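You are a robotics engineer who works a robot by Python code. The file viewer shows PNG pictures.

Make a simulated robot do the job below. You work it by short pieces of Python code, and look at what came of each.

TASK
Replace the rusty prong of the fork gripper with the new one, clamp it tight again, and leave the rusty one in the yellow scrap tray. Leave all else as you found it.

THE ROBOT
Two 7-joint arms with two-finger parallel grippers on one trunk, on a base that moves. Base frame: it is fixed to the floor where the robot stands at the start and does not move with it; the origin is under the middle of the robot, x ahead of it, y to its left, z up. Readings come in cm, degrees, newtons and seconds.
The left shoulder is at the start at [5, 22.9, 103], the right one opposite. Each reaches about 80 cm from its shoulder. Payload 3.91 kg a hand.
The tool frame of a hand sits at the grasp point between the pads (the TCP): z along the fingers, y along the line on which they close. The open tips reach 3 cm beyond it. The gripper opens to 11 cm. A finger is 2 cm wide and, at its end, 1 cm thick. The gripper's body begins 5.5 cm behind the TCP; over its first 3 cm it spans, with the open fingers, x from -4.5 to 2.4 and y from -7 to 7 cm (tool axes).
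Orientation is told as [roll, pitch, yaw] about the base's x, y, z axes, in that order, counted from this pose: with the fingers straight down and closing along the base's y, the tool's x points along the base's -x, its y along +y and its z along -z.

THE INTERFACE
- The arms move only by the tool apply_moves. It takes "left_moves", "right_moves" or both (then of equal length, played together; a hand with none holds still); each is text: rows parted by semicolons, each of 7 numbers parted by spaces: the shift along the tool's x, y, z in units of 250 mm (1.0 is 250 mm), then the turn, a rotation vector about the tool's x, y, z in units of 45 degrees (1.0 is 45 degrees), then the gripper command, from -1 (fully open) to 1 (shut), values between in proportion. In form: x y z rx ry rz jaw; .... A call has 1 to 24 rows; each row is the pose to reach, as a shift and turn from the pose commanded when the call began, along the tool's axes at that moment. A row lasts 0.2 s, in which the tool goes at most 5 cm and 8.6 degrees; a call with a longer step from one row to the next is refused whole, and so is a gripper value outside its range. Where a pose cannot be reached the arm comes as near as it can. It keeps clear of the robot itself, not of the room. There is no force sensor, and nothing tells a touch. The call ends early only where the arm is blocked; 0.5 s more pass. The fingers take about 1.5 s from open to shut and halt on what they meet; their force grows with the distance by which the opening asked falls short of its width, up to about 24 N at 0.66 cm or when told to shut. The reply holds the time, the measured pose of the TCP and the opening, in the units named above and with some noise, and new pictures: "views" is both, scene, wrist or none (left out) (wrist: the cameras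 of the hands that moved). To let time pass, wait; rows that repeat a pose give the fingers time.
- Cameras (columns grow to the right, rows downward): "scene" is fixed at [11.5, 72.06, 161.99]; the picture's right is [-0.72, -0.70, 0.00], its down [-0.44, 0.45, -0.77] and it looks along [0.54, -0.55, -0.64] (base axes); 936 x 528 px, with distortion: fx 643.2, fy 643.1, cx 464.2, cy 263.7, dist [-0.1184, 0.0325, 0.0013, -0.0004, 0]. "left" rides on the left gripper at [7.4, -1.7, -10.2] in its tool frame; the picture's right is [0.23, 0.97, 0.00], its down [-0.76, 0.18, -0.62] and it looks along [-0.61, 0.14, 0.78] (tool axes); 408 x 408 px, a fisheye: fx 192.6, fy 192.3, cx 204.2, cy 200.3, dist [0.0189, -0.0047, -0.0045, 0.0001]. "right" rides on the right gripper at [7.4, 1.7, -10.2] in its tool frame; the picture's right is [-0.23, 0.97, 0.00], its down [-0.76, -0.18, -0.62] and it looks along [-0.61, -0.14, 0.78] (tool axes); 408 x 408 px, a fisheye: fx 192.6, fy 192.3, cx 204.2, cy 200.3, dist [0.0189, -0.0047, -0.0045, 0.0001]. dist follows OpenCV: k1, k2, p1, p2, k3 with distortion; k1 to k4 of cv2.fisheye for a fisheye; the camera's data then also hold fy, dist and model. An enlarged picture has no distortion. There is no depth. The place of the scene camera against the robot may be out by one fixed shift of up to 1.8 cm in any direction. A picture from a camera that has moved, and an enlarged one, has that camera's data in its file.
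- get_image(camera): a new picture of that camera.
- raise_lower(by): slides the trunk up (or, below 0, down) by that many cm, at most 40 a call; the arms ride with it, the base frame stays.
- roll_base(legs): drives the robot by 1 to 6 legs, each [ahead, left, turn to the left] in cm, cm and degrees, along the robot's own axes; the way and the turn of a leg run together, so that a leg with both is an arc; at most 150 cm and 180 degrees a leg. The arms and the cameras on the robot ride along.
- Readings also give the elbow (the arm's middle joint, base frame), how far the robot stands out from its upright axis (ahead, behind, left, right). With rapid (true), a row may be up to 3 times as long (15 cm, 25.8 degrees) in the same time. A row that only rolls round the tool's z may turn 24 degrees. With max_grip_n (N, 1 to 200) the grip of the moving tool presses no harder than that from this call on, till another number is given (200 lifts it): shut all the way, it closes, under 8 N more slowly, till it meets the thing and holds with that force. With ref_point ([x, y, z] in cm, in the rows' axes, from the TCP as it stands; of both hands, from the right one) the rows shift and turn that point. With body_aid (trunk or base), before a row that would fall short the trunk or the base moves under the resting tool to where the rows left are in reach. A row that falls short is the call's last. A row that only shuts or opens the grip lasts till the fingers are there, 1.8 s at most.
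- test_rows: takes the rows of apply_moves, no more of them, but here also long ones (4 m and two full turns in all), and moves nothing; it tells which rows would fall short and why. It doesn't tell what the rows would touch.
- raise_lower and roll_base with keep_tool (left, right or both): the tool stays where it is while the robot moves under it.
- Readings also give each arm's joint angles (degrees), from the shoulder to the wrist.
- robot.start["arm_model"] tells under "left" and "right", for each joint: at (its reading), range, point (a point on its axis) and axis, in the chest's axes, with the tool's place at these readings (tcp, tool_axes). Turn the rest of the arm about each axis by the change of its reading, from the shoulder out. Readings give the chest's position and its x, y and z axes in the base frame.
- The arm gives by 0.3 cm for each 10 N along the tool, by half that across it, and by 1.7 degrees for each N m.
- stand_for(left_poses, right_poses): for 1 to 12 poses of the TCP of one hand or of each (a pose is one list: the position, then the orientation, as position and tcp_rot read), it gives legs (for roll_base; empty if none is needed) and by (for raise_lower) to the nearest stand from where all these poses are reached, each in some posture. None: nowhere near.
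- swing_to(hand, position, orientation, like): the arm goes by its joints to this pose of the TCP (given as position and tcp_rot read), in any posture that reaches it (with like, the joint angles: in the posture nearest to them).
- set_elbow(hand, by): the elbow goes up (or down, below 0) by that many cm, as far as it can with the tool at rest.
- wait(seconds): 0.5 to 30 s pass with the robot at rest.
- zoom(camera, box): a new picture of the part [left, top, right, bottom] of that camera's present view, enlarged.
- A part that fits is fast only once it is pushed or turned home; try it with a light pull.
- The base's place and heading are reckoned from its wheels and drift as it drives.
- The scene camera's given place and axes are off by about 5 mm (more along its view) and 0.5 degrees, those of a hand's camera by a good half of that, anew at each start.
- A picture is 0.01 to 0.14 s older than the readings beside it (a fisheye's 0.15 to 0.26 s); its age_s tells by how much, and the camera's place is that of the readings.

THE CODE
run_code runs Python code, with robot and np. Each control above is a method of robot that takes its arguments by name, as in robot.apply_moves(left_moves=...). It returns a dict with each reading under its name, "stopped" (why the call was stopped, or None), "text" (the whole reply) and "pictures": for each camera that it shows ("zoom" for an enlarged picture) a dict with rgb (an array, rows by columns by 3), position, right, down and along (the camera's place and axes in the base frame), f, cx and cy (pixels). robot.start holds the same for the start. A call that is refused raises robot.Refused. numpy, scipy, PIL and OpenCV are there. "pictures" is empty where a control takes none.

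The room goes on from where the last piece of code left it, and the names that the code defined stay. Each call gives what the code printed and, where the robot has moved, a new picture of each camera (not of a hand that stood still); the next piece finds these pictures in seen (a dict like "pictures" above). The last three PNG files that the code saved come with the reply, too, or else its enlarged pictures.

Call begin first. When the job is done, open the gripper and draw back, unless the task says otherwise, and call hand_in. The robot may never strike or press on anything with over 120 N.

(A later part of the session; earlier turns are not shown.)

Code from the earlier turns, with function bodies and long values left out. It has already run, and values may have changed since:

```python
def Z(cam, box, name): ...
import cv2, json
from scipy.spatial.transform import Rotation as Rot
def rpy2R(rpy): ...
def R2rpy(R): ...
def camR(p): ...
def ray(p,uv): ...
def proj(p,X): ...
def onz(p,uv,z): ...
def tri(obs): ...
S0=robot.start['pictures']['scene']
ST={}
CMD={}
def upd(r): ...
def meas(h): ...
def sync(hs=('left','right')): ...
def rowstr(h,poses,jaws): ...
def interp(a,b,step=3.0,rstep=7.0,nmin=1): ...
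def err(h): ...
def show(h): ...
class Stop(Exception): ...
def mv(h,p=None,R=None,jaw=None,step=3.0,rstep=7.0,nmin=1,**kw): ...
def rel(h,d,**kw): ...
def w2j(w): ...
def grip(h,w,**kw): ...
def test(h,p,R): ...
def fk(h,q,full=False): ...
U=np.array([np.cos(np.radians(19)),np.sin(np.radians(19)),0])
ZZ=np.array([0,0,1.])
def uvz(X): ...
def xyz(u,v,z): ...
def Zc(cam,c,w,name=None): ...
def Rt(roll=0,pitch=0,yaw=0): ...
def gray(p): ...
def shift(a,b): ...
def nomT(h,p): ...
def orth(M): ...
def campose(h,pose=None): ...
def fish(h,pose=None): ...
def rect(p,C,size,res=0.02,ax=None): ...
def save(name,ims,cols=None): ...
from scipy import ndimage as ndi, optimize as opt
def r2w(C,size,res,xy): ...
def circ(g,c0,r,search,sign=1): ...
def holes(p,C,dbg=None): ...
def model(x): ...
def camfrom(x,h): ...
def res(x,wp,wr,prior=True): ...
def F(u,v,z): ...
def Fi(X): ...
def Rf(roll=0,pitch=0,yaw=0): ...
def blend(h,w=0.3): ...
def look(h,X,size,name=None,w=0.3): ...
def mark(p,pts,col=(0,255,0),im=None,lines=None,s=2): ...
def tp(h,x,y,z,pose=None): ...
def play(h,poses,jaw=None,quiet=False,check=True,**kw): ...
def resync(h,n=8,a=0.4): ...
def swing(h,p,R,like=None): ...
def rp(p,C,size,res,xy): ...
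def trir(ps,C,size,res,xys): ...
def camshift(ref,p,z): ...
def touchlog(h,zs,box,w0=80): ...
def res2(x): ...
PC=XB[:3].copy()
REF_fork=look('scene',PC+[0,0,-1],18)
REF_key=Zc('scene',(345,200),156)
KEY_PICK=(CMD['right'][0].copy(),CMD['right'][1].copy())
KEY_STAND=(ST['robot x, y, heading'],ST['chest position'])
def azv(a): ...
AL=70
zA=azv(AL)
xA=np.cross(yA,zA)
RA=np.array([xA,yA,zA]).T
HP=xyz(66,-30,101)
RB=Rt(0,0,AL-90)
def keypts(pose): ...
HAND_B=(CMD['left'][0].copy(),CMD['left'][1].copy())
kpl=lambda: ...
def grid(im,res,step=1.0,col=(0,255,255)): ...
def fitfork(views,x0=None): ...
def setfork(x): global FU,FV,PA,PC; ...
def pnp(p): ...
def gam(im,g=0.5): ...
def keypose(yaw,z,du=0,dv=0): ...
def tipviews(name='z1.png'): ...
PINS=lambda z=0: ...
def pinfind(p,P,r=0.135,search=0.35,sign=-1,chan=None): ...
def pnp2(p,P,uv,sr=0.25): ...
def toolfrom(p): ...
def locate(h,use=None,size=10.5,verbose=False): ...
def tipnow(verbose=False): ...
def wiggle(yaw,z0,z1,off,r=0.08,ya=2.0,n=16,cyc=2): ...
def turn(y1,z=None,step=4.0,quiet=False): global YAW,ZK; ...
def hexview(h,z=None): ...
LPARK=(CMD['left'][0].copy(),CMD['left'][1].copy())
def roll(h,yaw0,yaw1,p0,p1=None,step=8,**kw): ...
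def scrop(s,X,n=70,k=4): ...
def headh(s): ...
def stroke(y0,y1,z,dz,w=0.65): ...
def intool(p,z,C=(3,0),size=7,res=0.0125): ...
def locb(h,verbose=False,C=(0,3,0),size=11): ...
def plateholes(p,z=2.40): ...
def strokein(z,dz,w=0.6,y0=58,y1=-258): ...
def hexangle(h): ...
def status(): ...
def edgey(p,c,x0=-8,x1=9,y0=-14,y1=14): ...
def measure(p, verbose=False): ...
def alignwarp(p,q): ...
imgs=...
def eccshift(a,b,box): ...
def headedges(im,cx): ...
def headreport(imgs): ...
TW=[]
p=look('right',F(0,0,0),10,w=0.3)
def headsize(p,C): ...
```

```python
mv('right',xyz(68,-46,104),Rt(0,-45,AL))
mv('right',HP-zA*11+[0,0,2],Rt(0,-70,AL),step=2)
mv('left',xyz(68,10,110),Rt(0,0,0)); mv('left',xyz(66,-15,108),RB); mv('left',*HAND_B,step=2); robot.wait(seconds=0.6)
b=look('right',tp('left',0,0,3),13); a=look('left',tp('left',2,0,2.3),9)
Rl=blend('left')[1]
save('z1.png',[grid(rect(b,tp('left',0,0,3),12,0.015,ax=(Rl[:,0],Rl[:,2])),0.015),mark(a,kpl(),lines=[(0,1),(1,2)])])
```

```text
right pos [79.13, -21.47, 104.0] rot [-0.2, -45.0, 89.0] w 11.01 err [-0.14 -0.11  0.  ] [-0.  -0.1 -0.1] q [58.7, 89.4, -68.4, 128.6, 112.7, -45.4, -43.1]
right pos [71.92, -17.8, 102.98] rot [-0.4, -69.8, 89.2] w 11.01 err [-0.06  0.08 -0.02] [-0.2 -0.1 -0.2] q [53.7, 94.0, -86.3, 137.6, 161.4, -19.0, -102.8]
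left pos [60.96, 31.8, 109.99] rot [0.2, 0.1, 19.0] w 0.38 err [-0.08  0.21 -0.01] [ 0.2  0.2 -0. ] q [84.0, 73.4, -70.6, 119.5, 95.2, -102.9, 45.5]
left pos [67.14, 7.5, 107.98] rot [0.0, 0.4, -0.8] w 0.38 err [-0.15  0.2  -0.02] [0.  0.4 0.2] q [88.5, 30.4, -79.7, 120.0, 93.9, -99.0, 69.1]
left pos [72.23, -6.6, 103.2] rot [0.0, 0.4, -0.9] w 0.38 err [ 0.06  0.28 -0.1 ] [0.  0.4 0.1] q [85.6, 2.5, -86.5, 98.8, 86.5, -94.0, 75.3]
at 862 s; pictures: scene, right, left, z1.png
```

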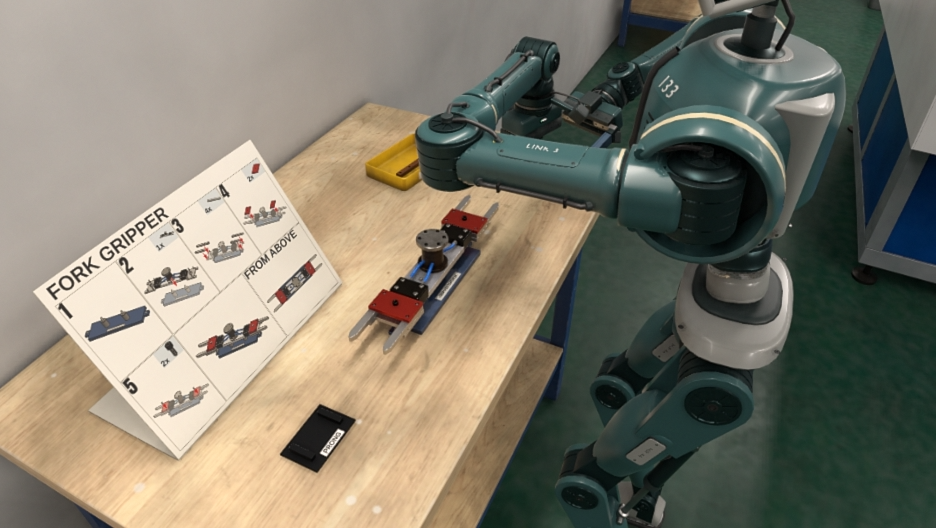

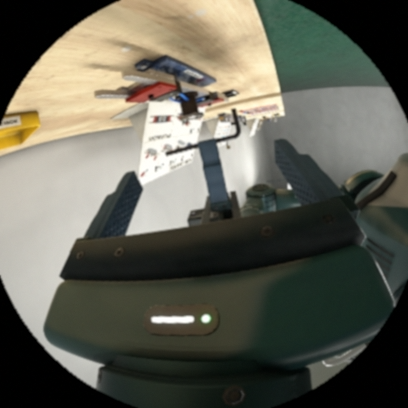

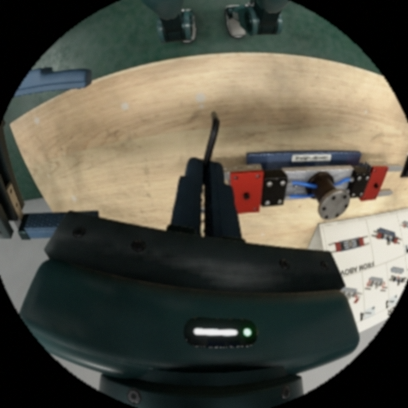

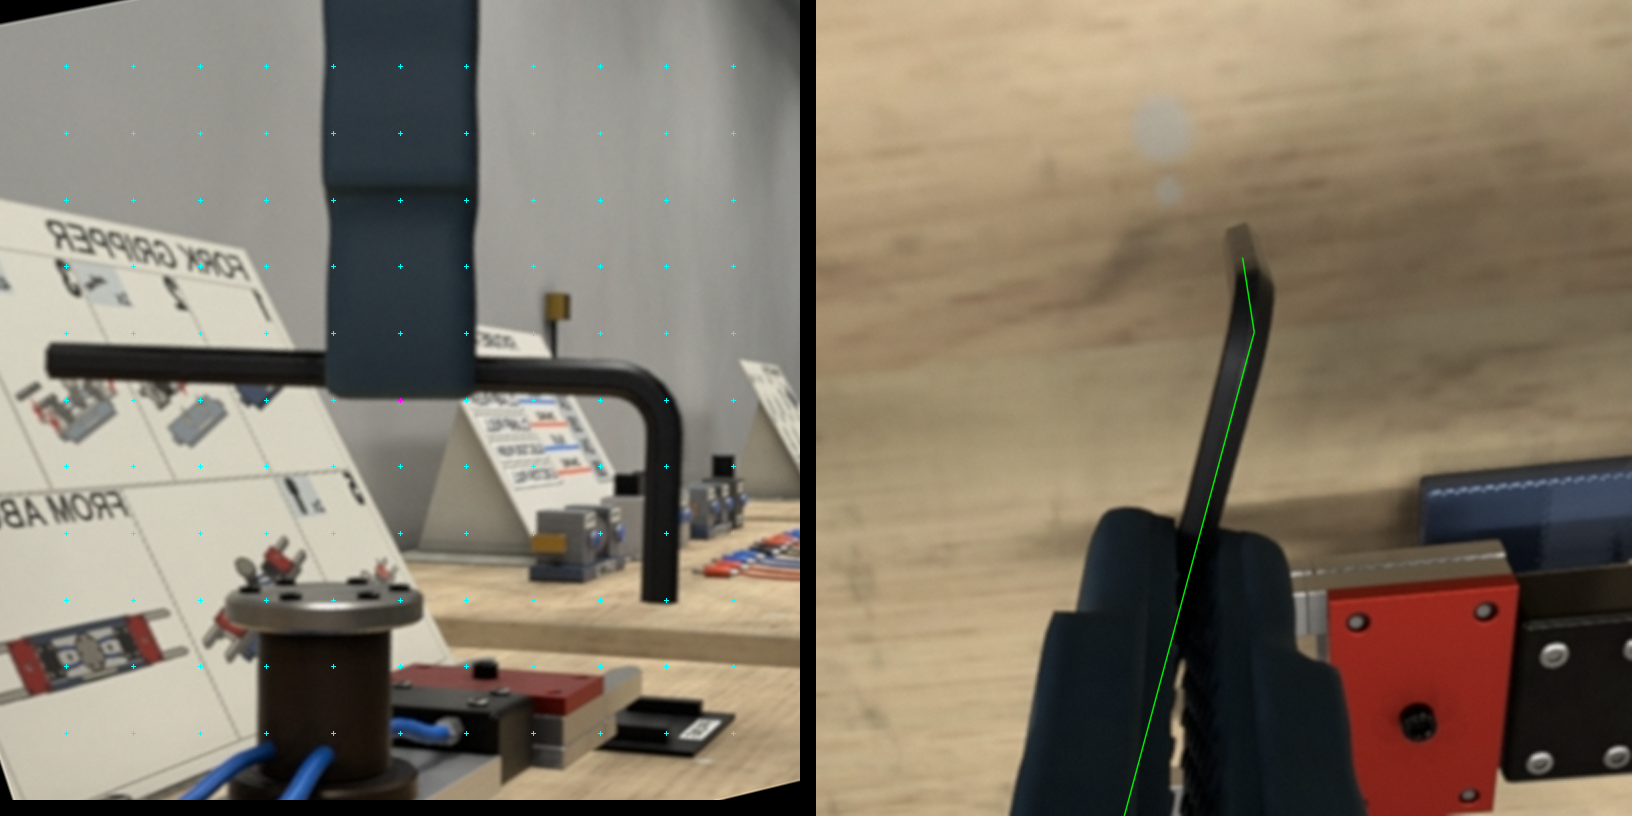

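```python
RA2=RA@Rot.from_euler('z',5,degrees=True).as_matrix()
el=np.array([-1,0,-0.031]);el/=np.linalg.norm(el);es=np.array([-0.031,0,1]);es/=np.linalg.norm(es)
KB=np.array([el,es,np.cross(el,es)]).T      # right-hand axes in the left tool frame
RB2=RA2@KB.T; GPB=np.array([-3.6,0,2.45])
GPW=HP+xA*3.9
PB2=GPW-RB2@GPB; PA2=GPW-RA2[:,2]*2.55
mv('left',xyz(66,-15,106),RB,step=2); mv('left',xyz(68,0,108),RB,step=2)
mv('right',xyz(68,-46,104),Rt(0,-45,AL),jaw=w2j(2.2))
swing('right',PA2-zA*7,RA2,[-19.7,38.4,7.5,121.9,122.8,-55.5,-163])
resync('right',6,0.3)
print(test('right',PA2,RA2))
mv('left',PB2+zA*10+[0,0,2],RB2,step=2); mv('left',PB2,RB2,step=1.5)
```

```text
left pos [67.18, 7.49, 106.15] rot [-0.1, 0.4, -0.9] w 0.38 err [-0.11  0.19  0.15] [-0.1  0.4  0.1] q [86.5, 30.6, -81.5, 120.0, 91.0, -97.3, 68.6]
left pos [64.33, 22.11, 108.16] rot [-0.2, 0.4, -0.7] w 0.38 err [ 0.03 -0.03  0.16] [-0.2  0.4  0.3] q [86.2, 57.9, -77.3, 123.2, 93.8, -99.1, 44.6]
right pos [79.23, -21.46, 104.09] rot [0.2, -45.1, 88.8] w 2.32 err [-0.04 -0.1   0.09] [ 0.1  0.1 -0.1] q [60.8, 88.9, -72.4, 128.0, 112.4, -44.2, -44.1]
right pos [75.81, -16.41, 100.99] rot [-90.0, -5.1, 178.9] w 2.26 err [-0.09  0.08 -0.01] [ 0.   0.1 -0.1] q [58.5, 80.3, -102.9, 119.2, 26.8, 38.9, -58.1]
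None
resync right [-0.1  -0.09  0.   -0.01  0.1  -0.2 ]
every row is in reach
left pos [72.92, 3.26, 105.87] rot [0.0, 6.8, -1.1] w 0.38 err [-0.04  0.15  0.01] [ 0.   0.  -0.1] q [86.5, 16.6, -82.8, 99.7, 93.8, -99.9, 62.7]
left pos [72.6, -6.82, 104.07] rot [0.0, 6.9, -1.0] w 0.38 err [-0.19  0.07  0.21] [0.  0.1 0. ] q [86.0, 0.5, -85.5, 92.2, 92.6, -96.9, 71.1]
at 878 s; pictures: scene, right, left
```

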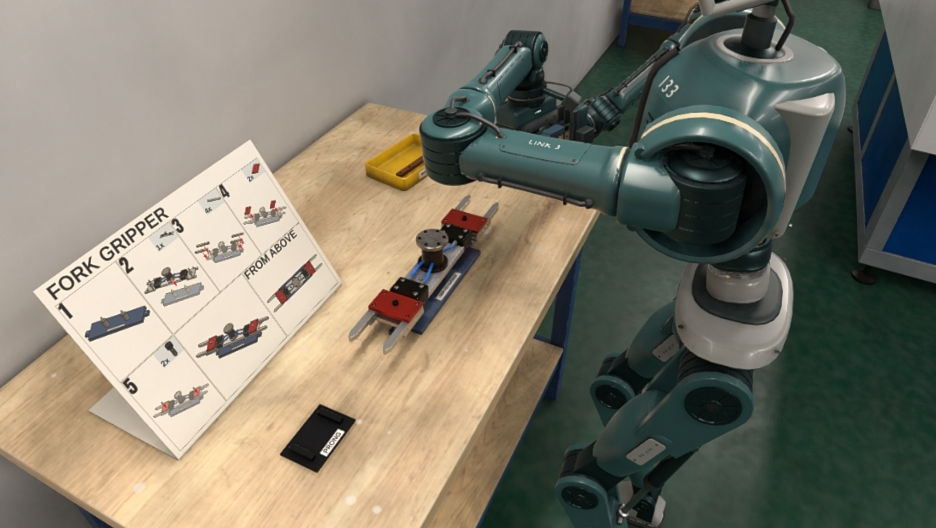

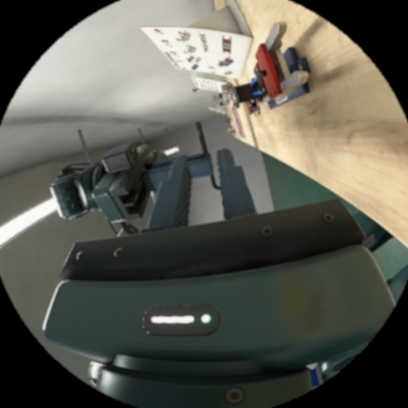

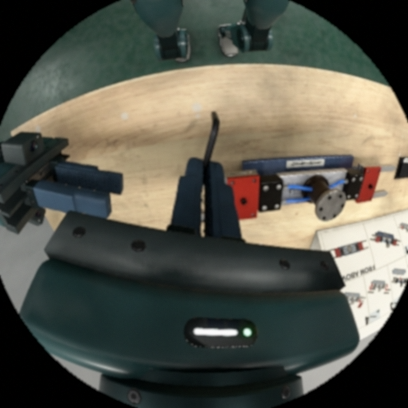

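```python
mv('right',PA2-zA*1.5,RA2,step=1.5); robot.wait(seconds=0.5)
a0=look('right',tp('right',0,0,3.5),6)
kpw=lambda:[tp('left',-5.3,0,2.40),tp('left',0,0,2.56)]
i0=mark(a0,kpw(),lines=[(0,1)],s=1.5)
mv('right',PA2,RA2,step=0.5); robot.wait(seconds=0.5)
a=look('right',tp('right',0,0,2.5),6); 
i1=mark(a,[tp('right',1.7,0,2.55),tp('right',-2,0,2.55)],(255,255,0),mark(a,kpw(),lines=[(0,1)],s=1.5),s=1.5)
b=look('left',tp('right',0,0,1.5),8)
save('z1.png',[i0,i1,mark(dict(b,rgb=gam(b['rgb'],0.6)),[tp('right',x,y,3.0) for x in(-1,1) for y in(-1.1,1.1)],s=1.5)])
```

```text
right pos [75.99, -11.1, 101.11] rot [-89.9, -5.1, 178.8] w 2.26 err [-0.01 -0.1   0.11] [-0.1  0.1 -0.2] q [56.4, 71.9, -97.9, 120.1, 33.4, 29.9, -63.1]
right pos [76.02, -9.43, 101.09] rot [-89.9, -5.1, 178.8] w 2.26 err [-0.01  0.07  0.09] [-0.1  0.1 -0.2] q [55.5, 69.1, -96.3, 119.5, 35.2, 27.7, -64.7]
at 881 s; pictures: scene, right, z1.png
```

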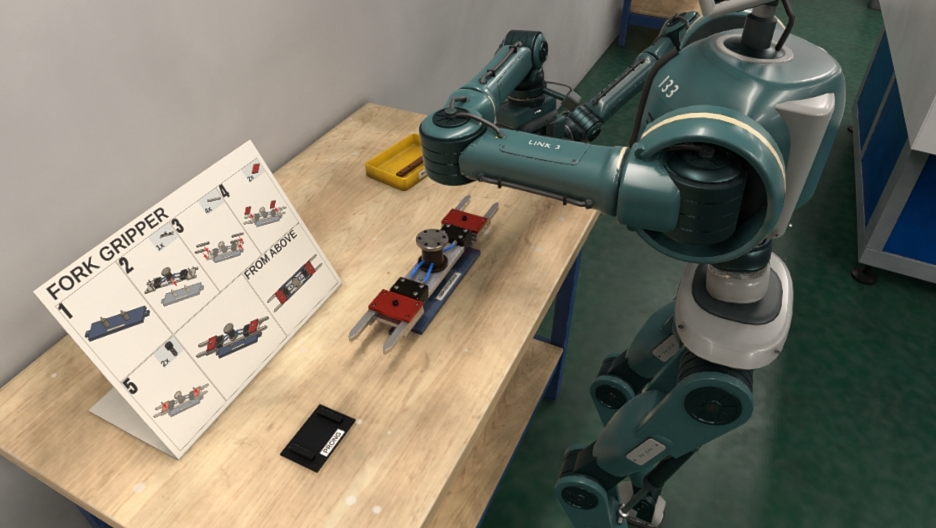

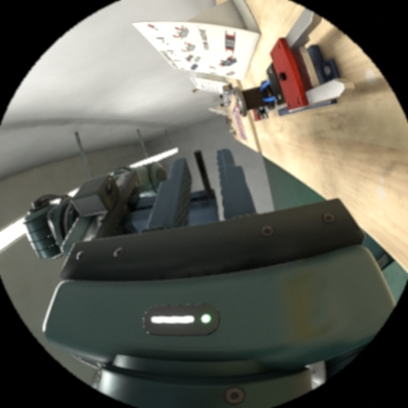

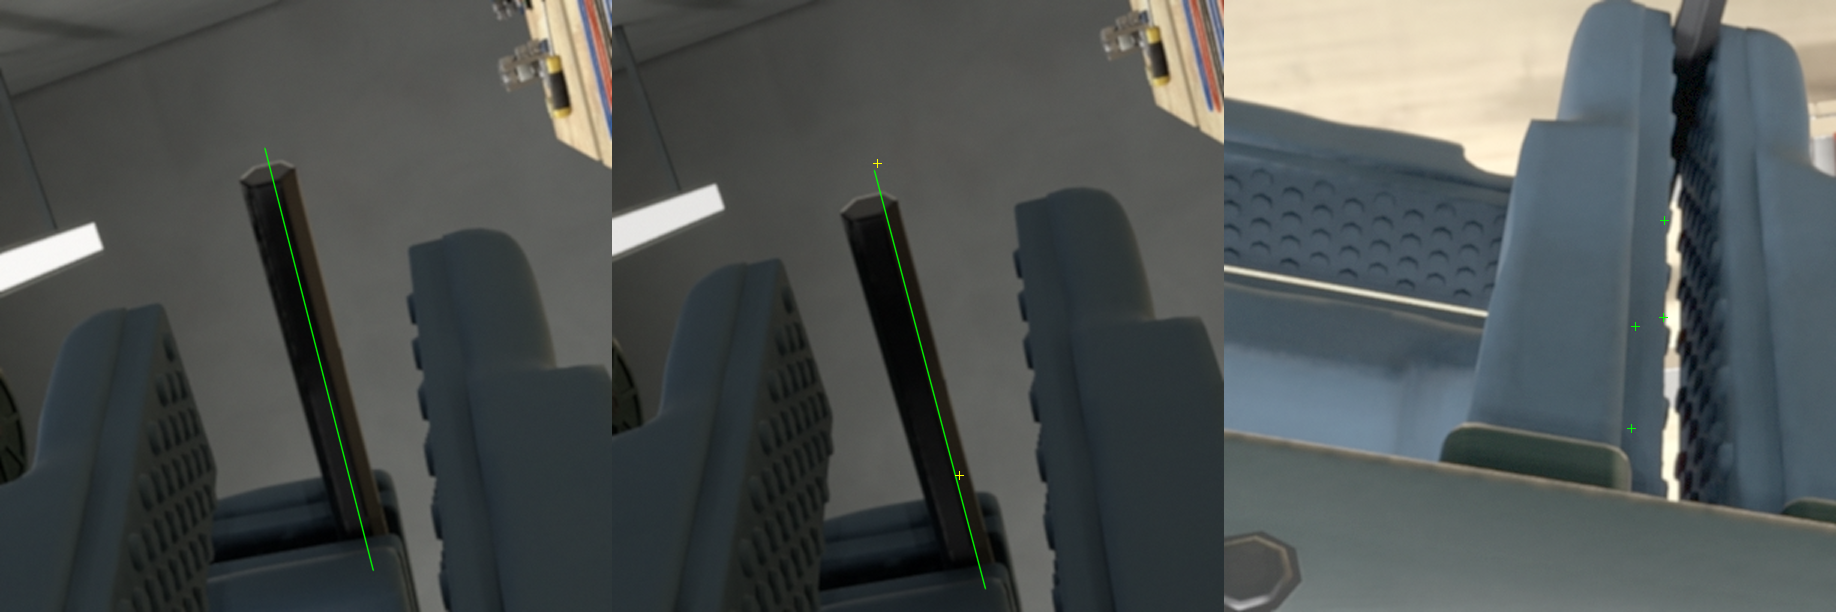

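```python
rel('right',RA2[:,1]*-0.13-RA2[:,0]*0.15); 
grip('right',1.0); upd(robot.wait(seconds=0.6)); grip('right',0.3); upd(robot.wait(seconds=1.0)); print(ST['right_gripper_width'],ST['left_gripper_width'])
a=look('right',tp('right',0,0,2.5),6)
assert 0.45<ST['right_gripper_width']<0.62
grip('left',2.2); upd(robot.wait(seconds=0.7))
rel('left',-RB2[:,2]*6,step=1); robot.wait(seconds=0.5); print(ST['right_gripper_width'])
mv('left',CMD['left'][0]+zA*3.5+xA*2.5+[0,0,1],RB); robot.wait(seconds=0.5)
b=look('left',tp('right',-2.5,0,2.5),13)
Rr_=blend('right')[1]
save('z1.png',[cv2.resize(a['rgb'],(600,600)),grid(gam(rect(b,tp('right',-3,0,3),12,0.02,ax=(Rr_[:,2],Rr_[:,0])),0.7),0.02)])
```

```text
right pos [75.92, -9.52, 101.01] rot [-89.9, -5.1, 178.8] w 2.26 err [ 0.03 -0.03 -0.13] [-0.1  0.1 -0.2] q [55.3, 69.3, -96.2, 120.0, 35.3, 27.5, -65.0]
right pos [75.95, -9.53, 101.01] rot [-89.9, -5.0, 179.4] w 1.04 err [ 0.06 -0.04 -0.13] [-0.1  0.   0.4] q [56.0, 69.2, -96.7, 119.7, 34.4, 27.9, -63.9]
right pos [75.94, -9.52, 101.03] rot [-89.9, -5.1, 179.4] w 0.45 err [ 0.05 -0.03 -0.11] [-0.1  0.1  0.4] q [56.0, 69.2, -96.7, 119.7, 34.4, 27.9, -63.9]
0.51 0.38
left pos [72.6, -6.78, 104.1] rot [0.0, 6.8, -1.1] w 2.23 err [-0.19  0.11  0.24] [ 0.   0.  -0.1] q [86.0, 0.6, -85.5, 92.3, 92.7, -96.9, 71.1]
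left pos [73.29, -6.73, 110.0] rot [0.0, 6.8, -1.1] w 2.23 err [-0.2   0.17  0.18] [ 0.   0.  -0.1] q [94.0, -0.3, -82.3, 89.1, 100.4, -100.1, 70.0]
0.51
left pos [76.04, -3.23, 110.92] rot [-0.1, 0.3, -1.1] w 2.23 err [-0.01  0.22  0.1 ] [-0.1  0.3 -0.1] q [95.2, 5.1, -81.7, 90.9, 95.7, -98.7, 65.7]
at 890 s; pictures: scene, right, left, z1.png
```

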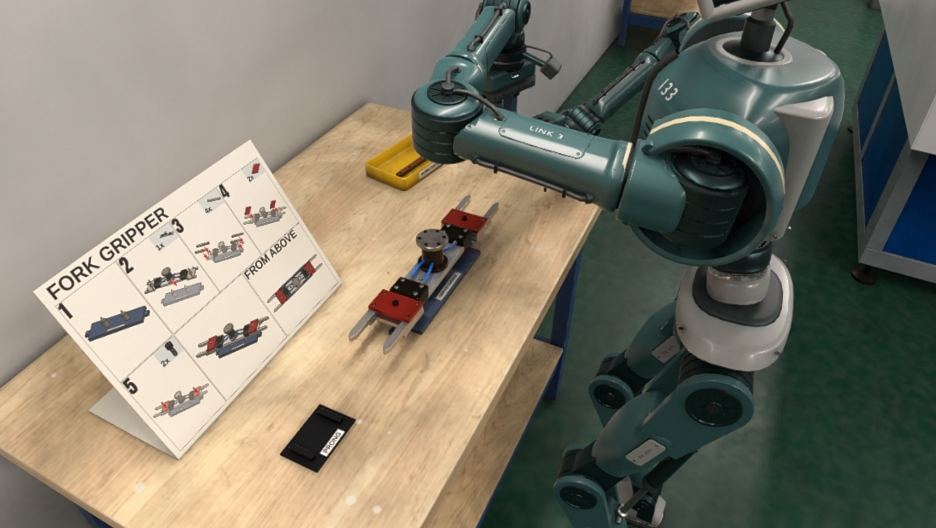

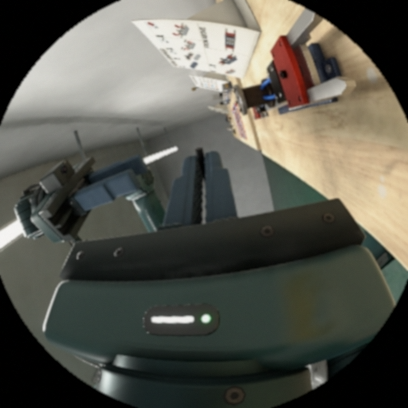

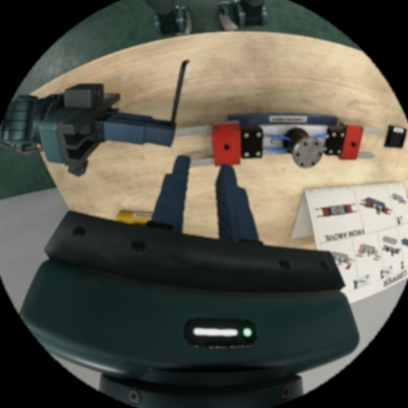

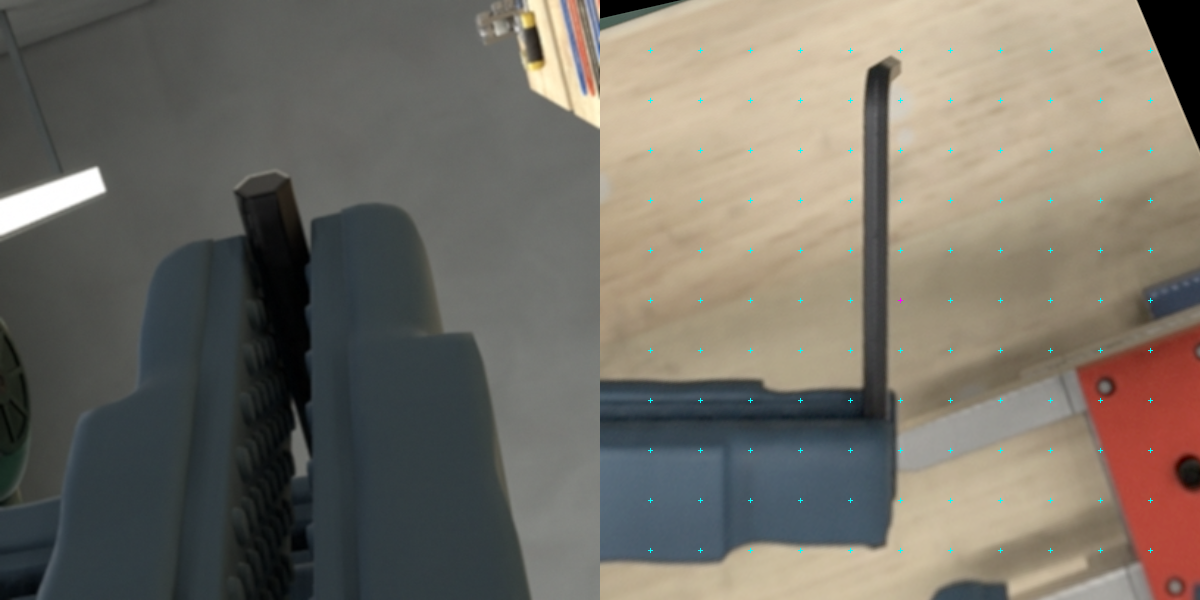

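```python
mv('left',xyz(66,-10,112),Rt(0,0,-10)); mv('left',xyz(64,8,113),Rt(0,0,0),jaw=-1)
mv('right',xyz(72,-42,103),Rt(0,0,AL+90),step=2,rstep=5)
mv('right',xyz(76,-46,103),Rt(0,0,100),step=2,rstep=6)
print(ST['chest position'],KEY_STAND,ST['robot x, y, heading'])
```

```text
left pos [65.69, 12.23, 112.26] rot [-0.2, 0.1, 8.9] w 2.23 err [0.03 0.2  0.26] [-0.2  0.1 -0.1] q [93.8, 39.7, -76.2, 122.1, 101.4, -101.8, 73.0]
left pos [58.07, 28.61, 113.06] rot [0.0, 0.2, 18.7] w 10.96 err [0.16 0.21 0.06] [-0.1  0.2 -0.3] q [90.6, 74.6, -70.0, 126.4, 102.9, -106.3, 52.6]
right pos [81.75, -16.34, 102.87] rot [-0.1, 0.3, 179.3] w 0.51 err [-0.   -0.07 -0.13] [ 0.1 -0.3  0.3] q [119.2, 45.3, -126.5, 116.2, -77.7, 68.3, 82.6]
right pos [86.86, -18.62, 102.9] rot [-0.1, 0.2, 119.3] w 0.51 err [ 0.02  0.13 -0.1 ] [-0.1 -0.2  0.3] q [115.4, 49.0, -123.1, 107.0, -77.8, 72.8, 132.0]
[36.83, -11.2, 122.14] ([36.85, -10.86, 48.7], [36.79, -11.18, 112.56]) [36.62, -11.16, 20.2]
at 901 s; pictures: scene, right, left
```

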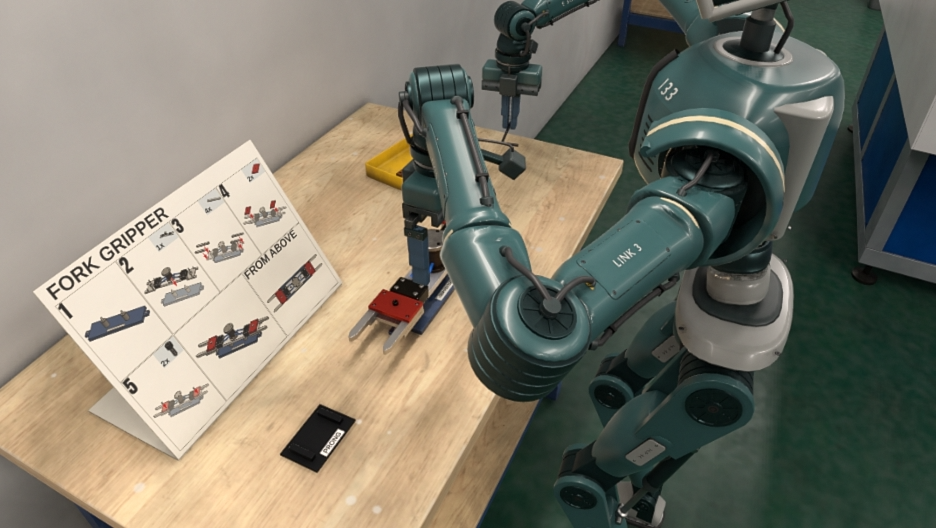

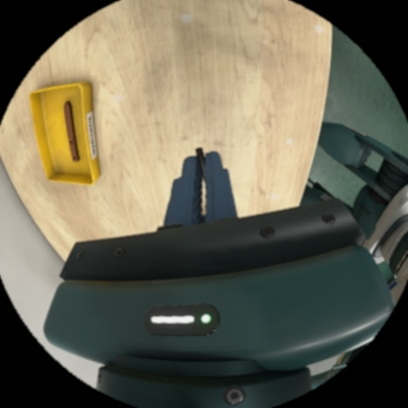

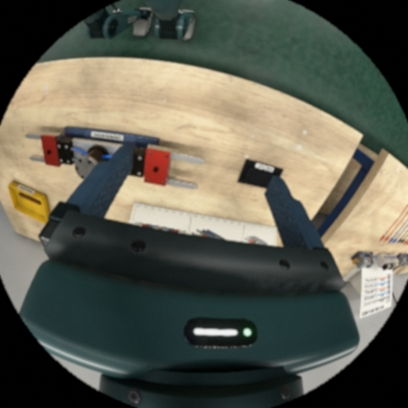

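```python
mv('right',xyz(83,-59,105),Rt(0,0,62),step=2,rstep=6)
r=upd(robot.roll_base(legs=[[0,0,28.6]])); sync(); print(r['stopped'],ST['robot x, y, heading'],uvz(np.array(ST['chest position'])),ST['right_gripper_width'])
for h in('left','right'): print(uvz(meas(h)[0]),ST[h+'_joint angles'])
```

```text
right pos [97.78, -28.68, 104.94] rot [-0.2, 0.3, 81.3] w 0.51 err [ 0.09  0.08 -0.06] [-0.3 -0.2  0.3] q [114.4, 53.4, -123.9, 82.5, -74.1, 78.6, 141.7]
None [36.58, -11.28, 48.7] [ 31.193 -22.596 122.14 ] 0.51
[ 45.665  20.109 113.04 ] [92.6, 74.6, -71.8, 126.3, 103.4, -106.3, 52.6]
[ 94.24  -29.837 104.95 ] [114.4, 53.9, -123.9, 82.7, -74.0, 78.2, 141.9]
at 905 s; pictures: scene, right, left
```

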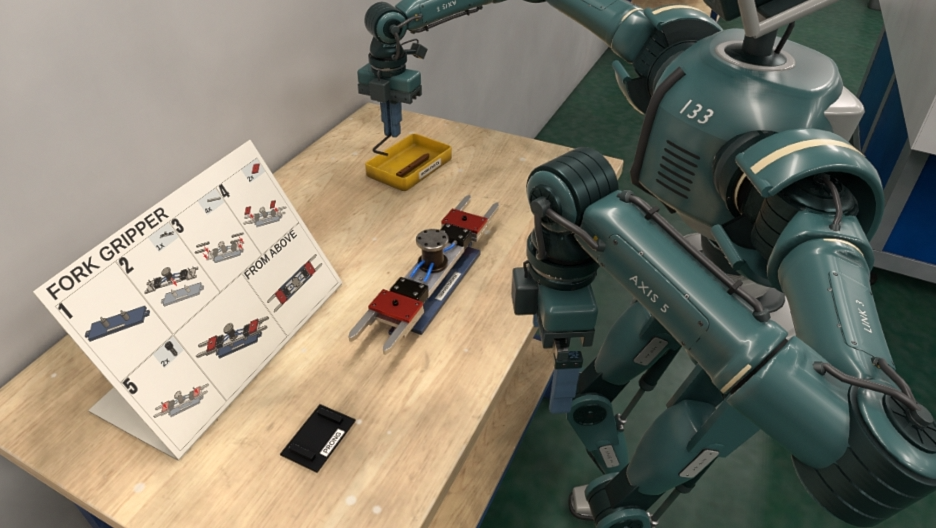

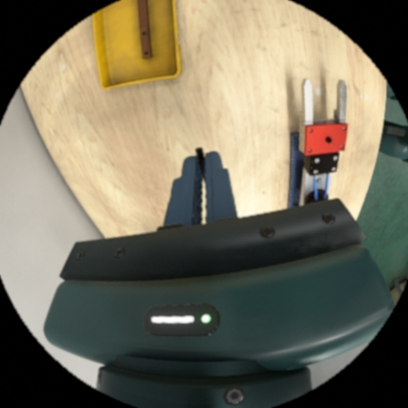

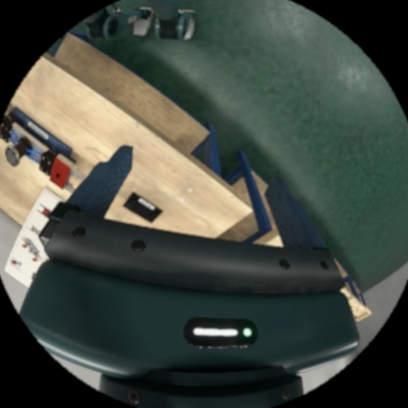

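```python
r=upd(robot.raise_lower(by=-9.5)); sync()
PKP,RKP=KEY_PICK
mv('right',PKP+[0,0,7]-U*3,Rt(0,0,70),step=2,rstep=5)
mv('right',PKP+[0,0,4],RKP,step=1.5,rstep=5)
mv('right',PKP+[0,0,0.9],RKP,step=0.8); robot.wait(seconds=0.5)
s=Zc('scene',(345,200),156); save('z1.png',[REF_key['rgb'][:,150:750],s['rgb'][:,150:750]])
```

```text
right pos [106.69, 3.88, 93.97] rot [-0.1, -0.3, 89.0] w 0.51 err [0.04 0.   0.12] [ 0.3 -0.1 -0. ] q [104.9, 43.9, -122.4, 54.6, -68.2, 78.7, 144.9]
right pos [109.44, 4.81, 90.95] rot [-0.1, -0.1, 69.8] w 0.51 err [-0.05 -0.04  0.1 ] [ 0.1 -0.1  0. ] q [97.3, 36.9, -121.7, 38.2, -64.7, 78.1, 155.5]
right pos [109.56, 4.62, 87.78] rot [-0.3, 0.0, 69.8] w 0.51 err [ 0.07 -0.23  0.03] [-0.1 -0.3  0. ] q [93.2, 36.0, -121.1, 35.9, -64.3, 75.5, 154.3]
at 912 s; pictures: scene, right, left, z1.png
```

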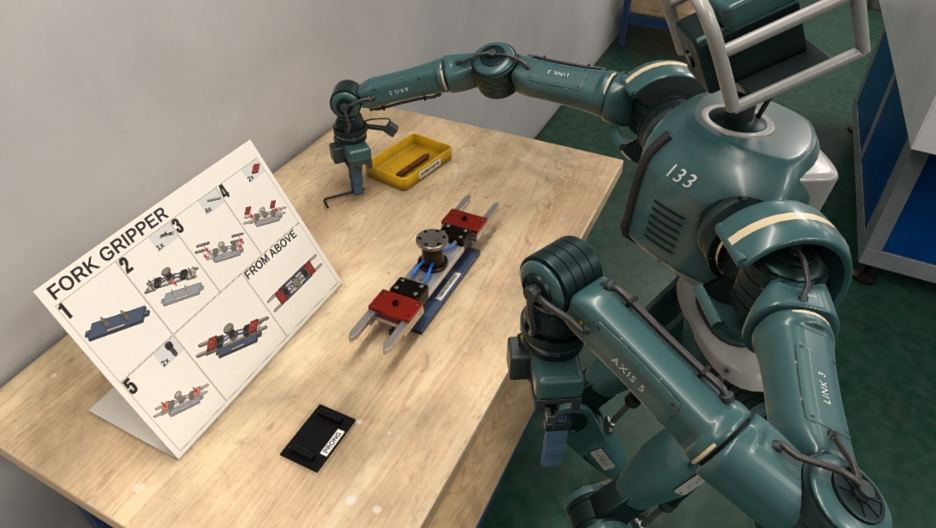

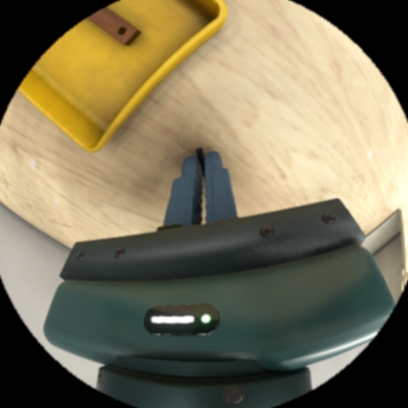

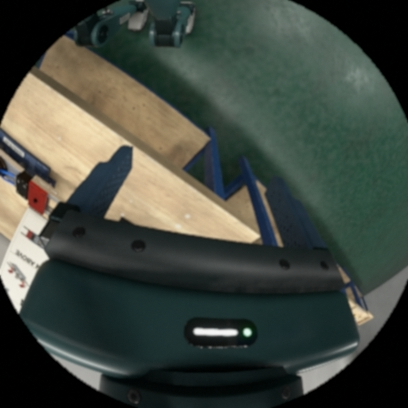

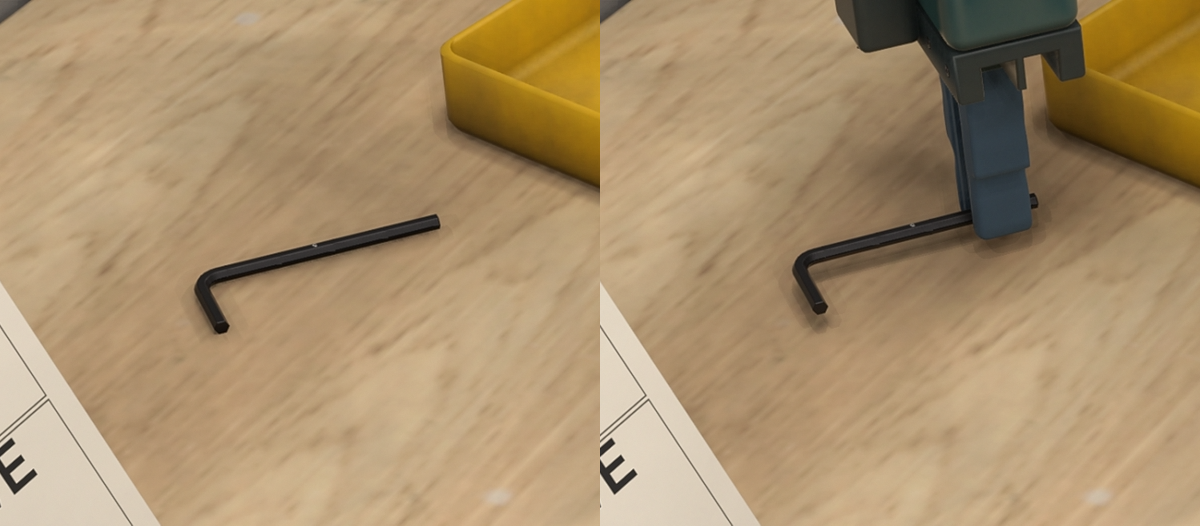

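```python
mv('right',PKP+[0,0,0.2],RKP,step=0.25); upd(robot.wait(seconds=0.5))
grip('right',1.6); robot.wait(seconds=0.8)
mv('right',PKP+[0,0,2],RKP,step=0.6); mv('right',PKP+[0,0,9]-U*4,Rt(0,0,65),step=1.5)
mv('right',xyz(88,-42,104),Rt(0,0,95),jaw=-1,step=2); robot.wait(seconds=0.5)
s=Zc('scene',(345,200),156); save('z1.png',[REF_key['rgb'][:,150:750],s['rgb'][:,150:750]])
f=look('scene',PC+[0,0,-1],18); save('z2.png',[REF_fork['rgb'][:,150:850],f['rgb'][:,150:850]])
```

```text
right pos [109.56, 4.6, 87.13] rot [-0.3, 0.0, 69.8] w 0.51 err [ 0.07 -0.25  0.08] [-0.1 -0.3  0. ] q [92.6, 35.8, -121.0, 35.7, -64.3, 74.9, 154.3]
right pos [109.54, 4.62, 87.18] rot [-0.3, 0.0, 69.8] w 1.61 err [ 0.05 -0.23  0.13] [-0.1 -0.3  0. ] q [92.5, 35.8, -120.9, 35.4, -64.3, 75.0, 154.1]
right pos [109.61, 4.59, 88.88] rot [-0.3, 0.0, 69.8] w 1.61 err [ 0.12 -0.26  0.03] [-0.1 -0.3  0. ] q [94.7, 36.4, -121.0, 36.8, -64.7, 76.5, 154.8]
right pos [105.64, 3.33, 96.06] rot [-0.3, -0.2, 83.9] w 1.61 err [-0.07 -0.22  0.21] [ 0.2 -0.3 -0.1] q [108.2, 46.3, -121.6, 59.5, -69.9, 80.9, 152.6]
right pos [96.82, -11.27, 104.19] rot [-0.3, 0.1, 114.0] w 10.97 err [-0.06 -0.21  0.19] [ 0.  -0.3  0. ] q [132.9, 78.5, -120.5, 99.9, -80.4, 100.1, 134.4]
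at 920 s; pictures: scene, right, z1.png, z2.png
```

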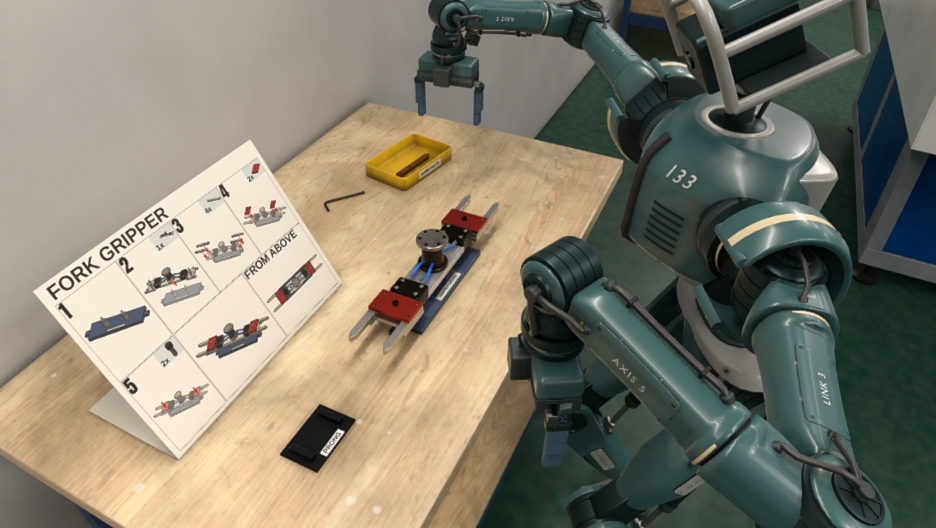

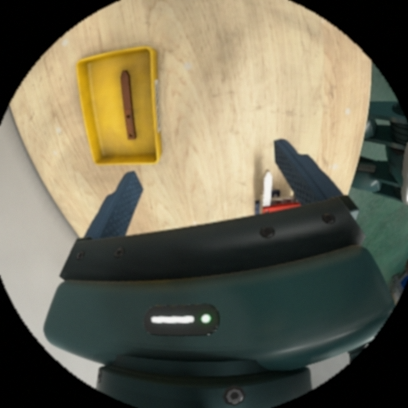

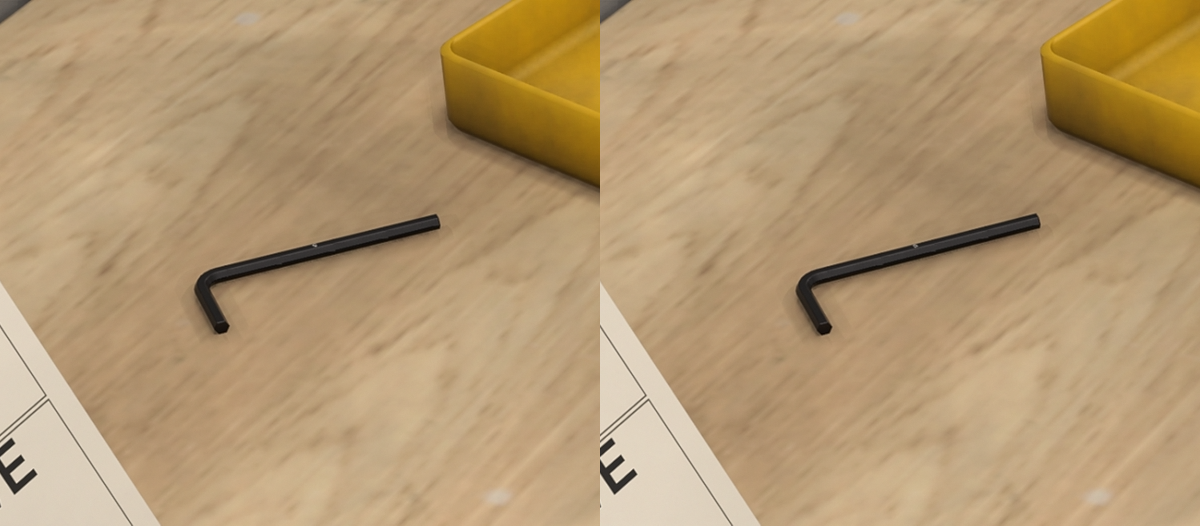

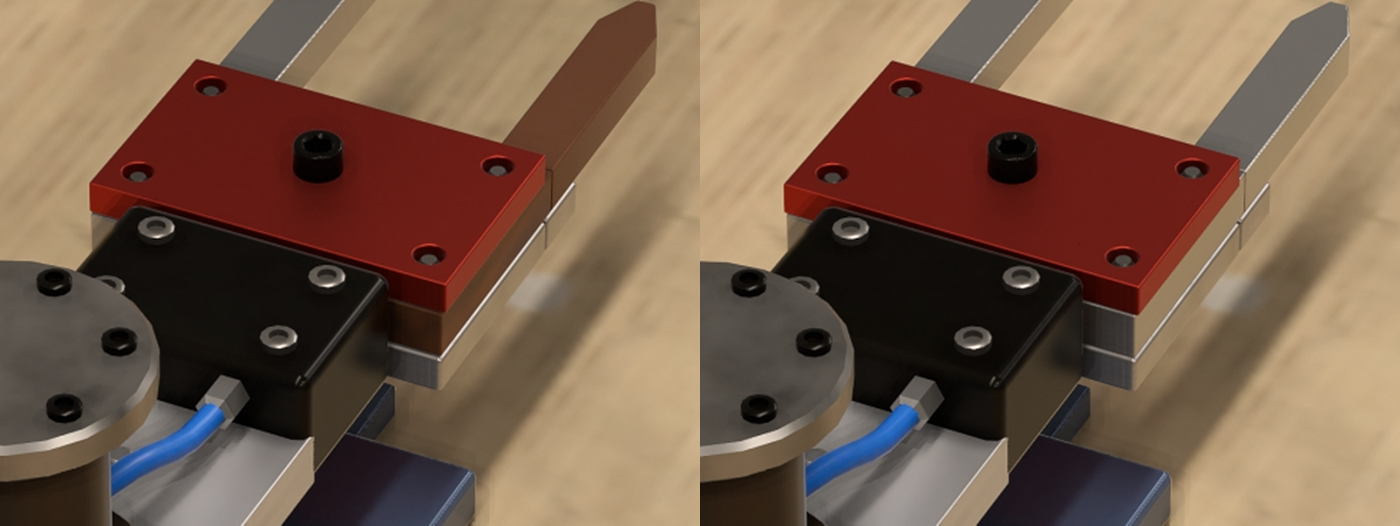

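```python
r=upd(robot.raise_lower(by=6)); r=upd(robot.roll_base(legs=[[-20,10,0]])); sync(); print(r['stopped'],ST['left_gripper_width'],ST['right_gripper_width'])
robot.wait(seconds=2)
fin=robot.get_image(camera='scene')['pictures']['scene']
save('z1.png',[cv2.resize(x['rgb'][120:490,230:560],None,fx=2,fy=2,interpolation=cv2.INTER_CUBIC) for x in (S0,fin)])
```

```text
None 10.96 10.97
at 925 s; pictures: scene, right, left, z1.png
```

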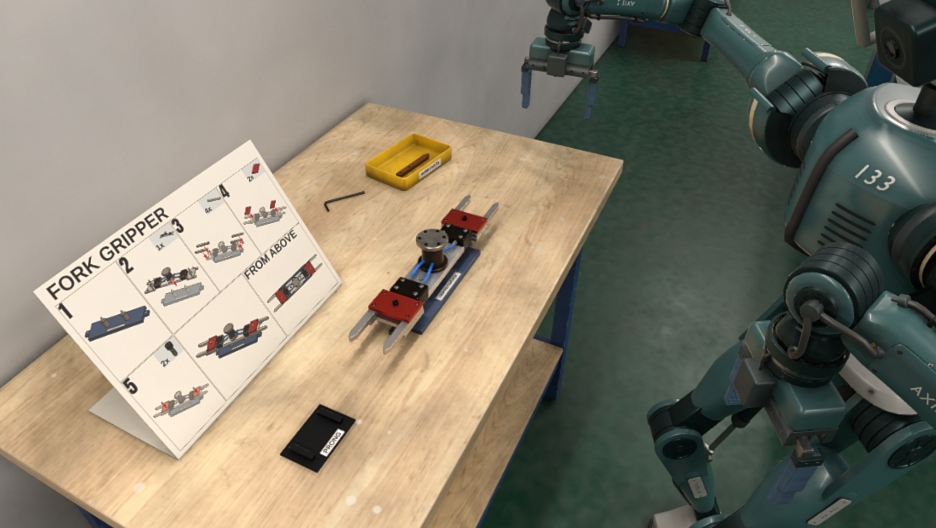

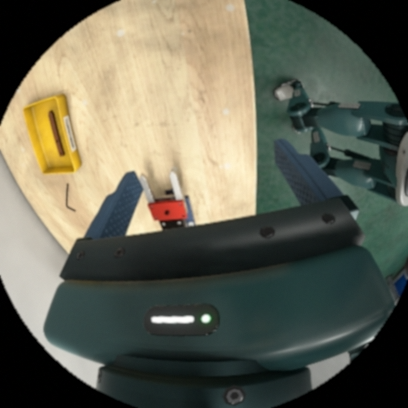

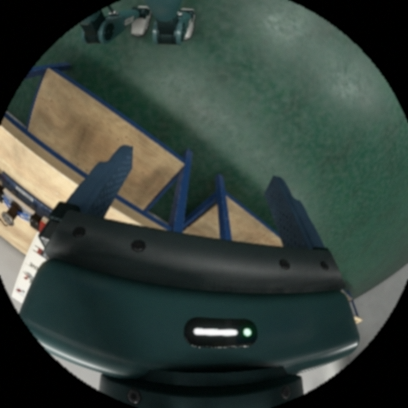

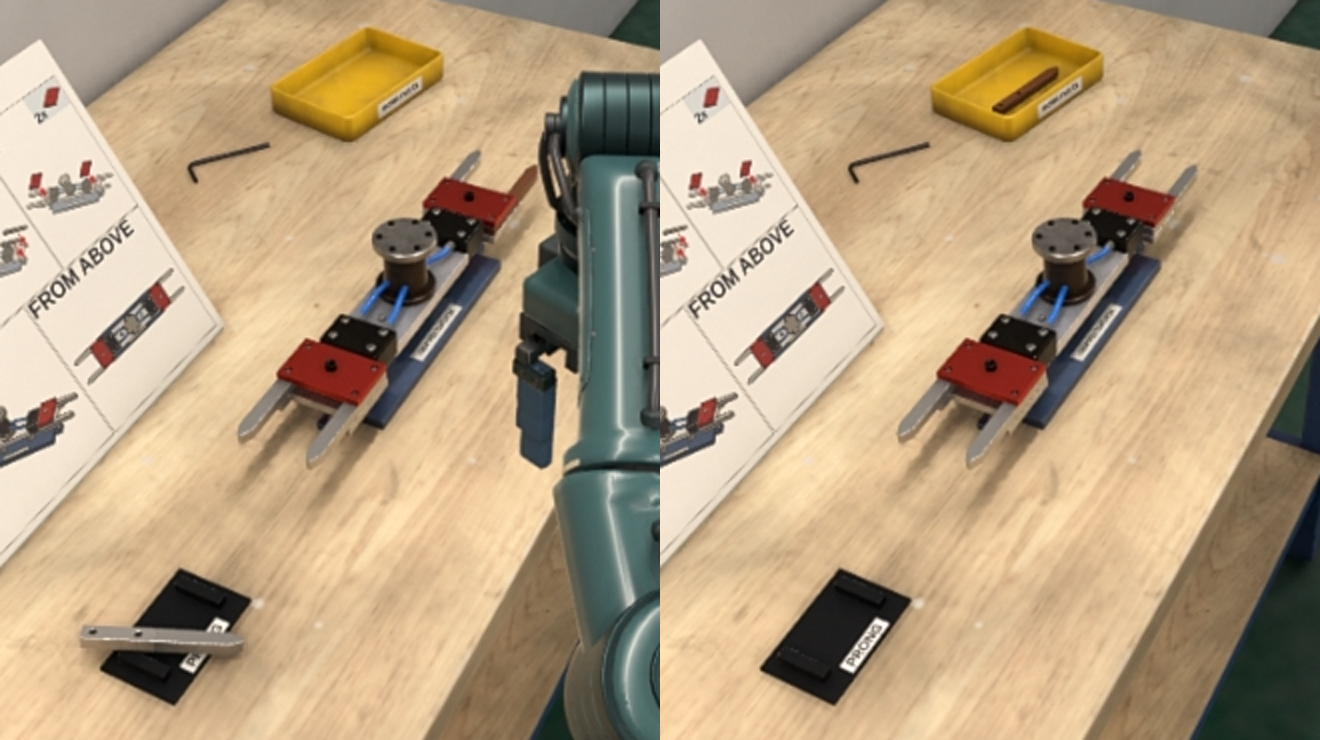

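Request:
hand_in()

```text
Handed in.
```

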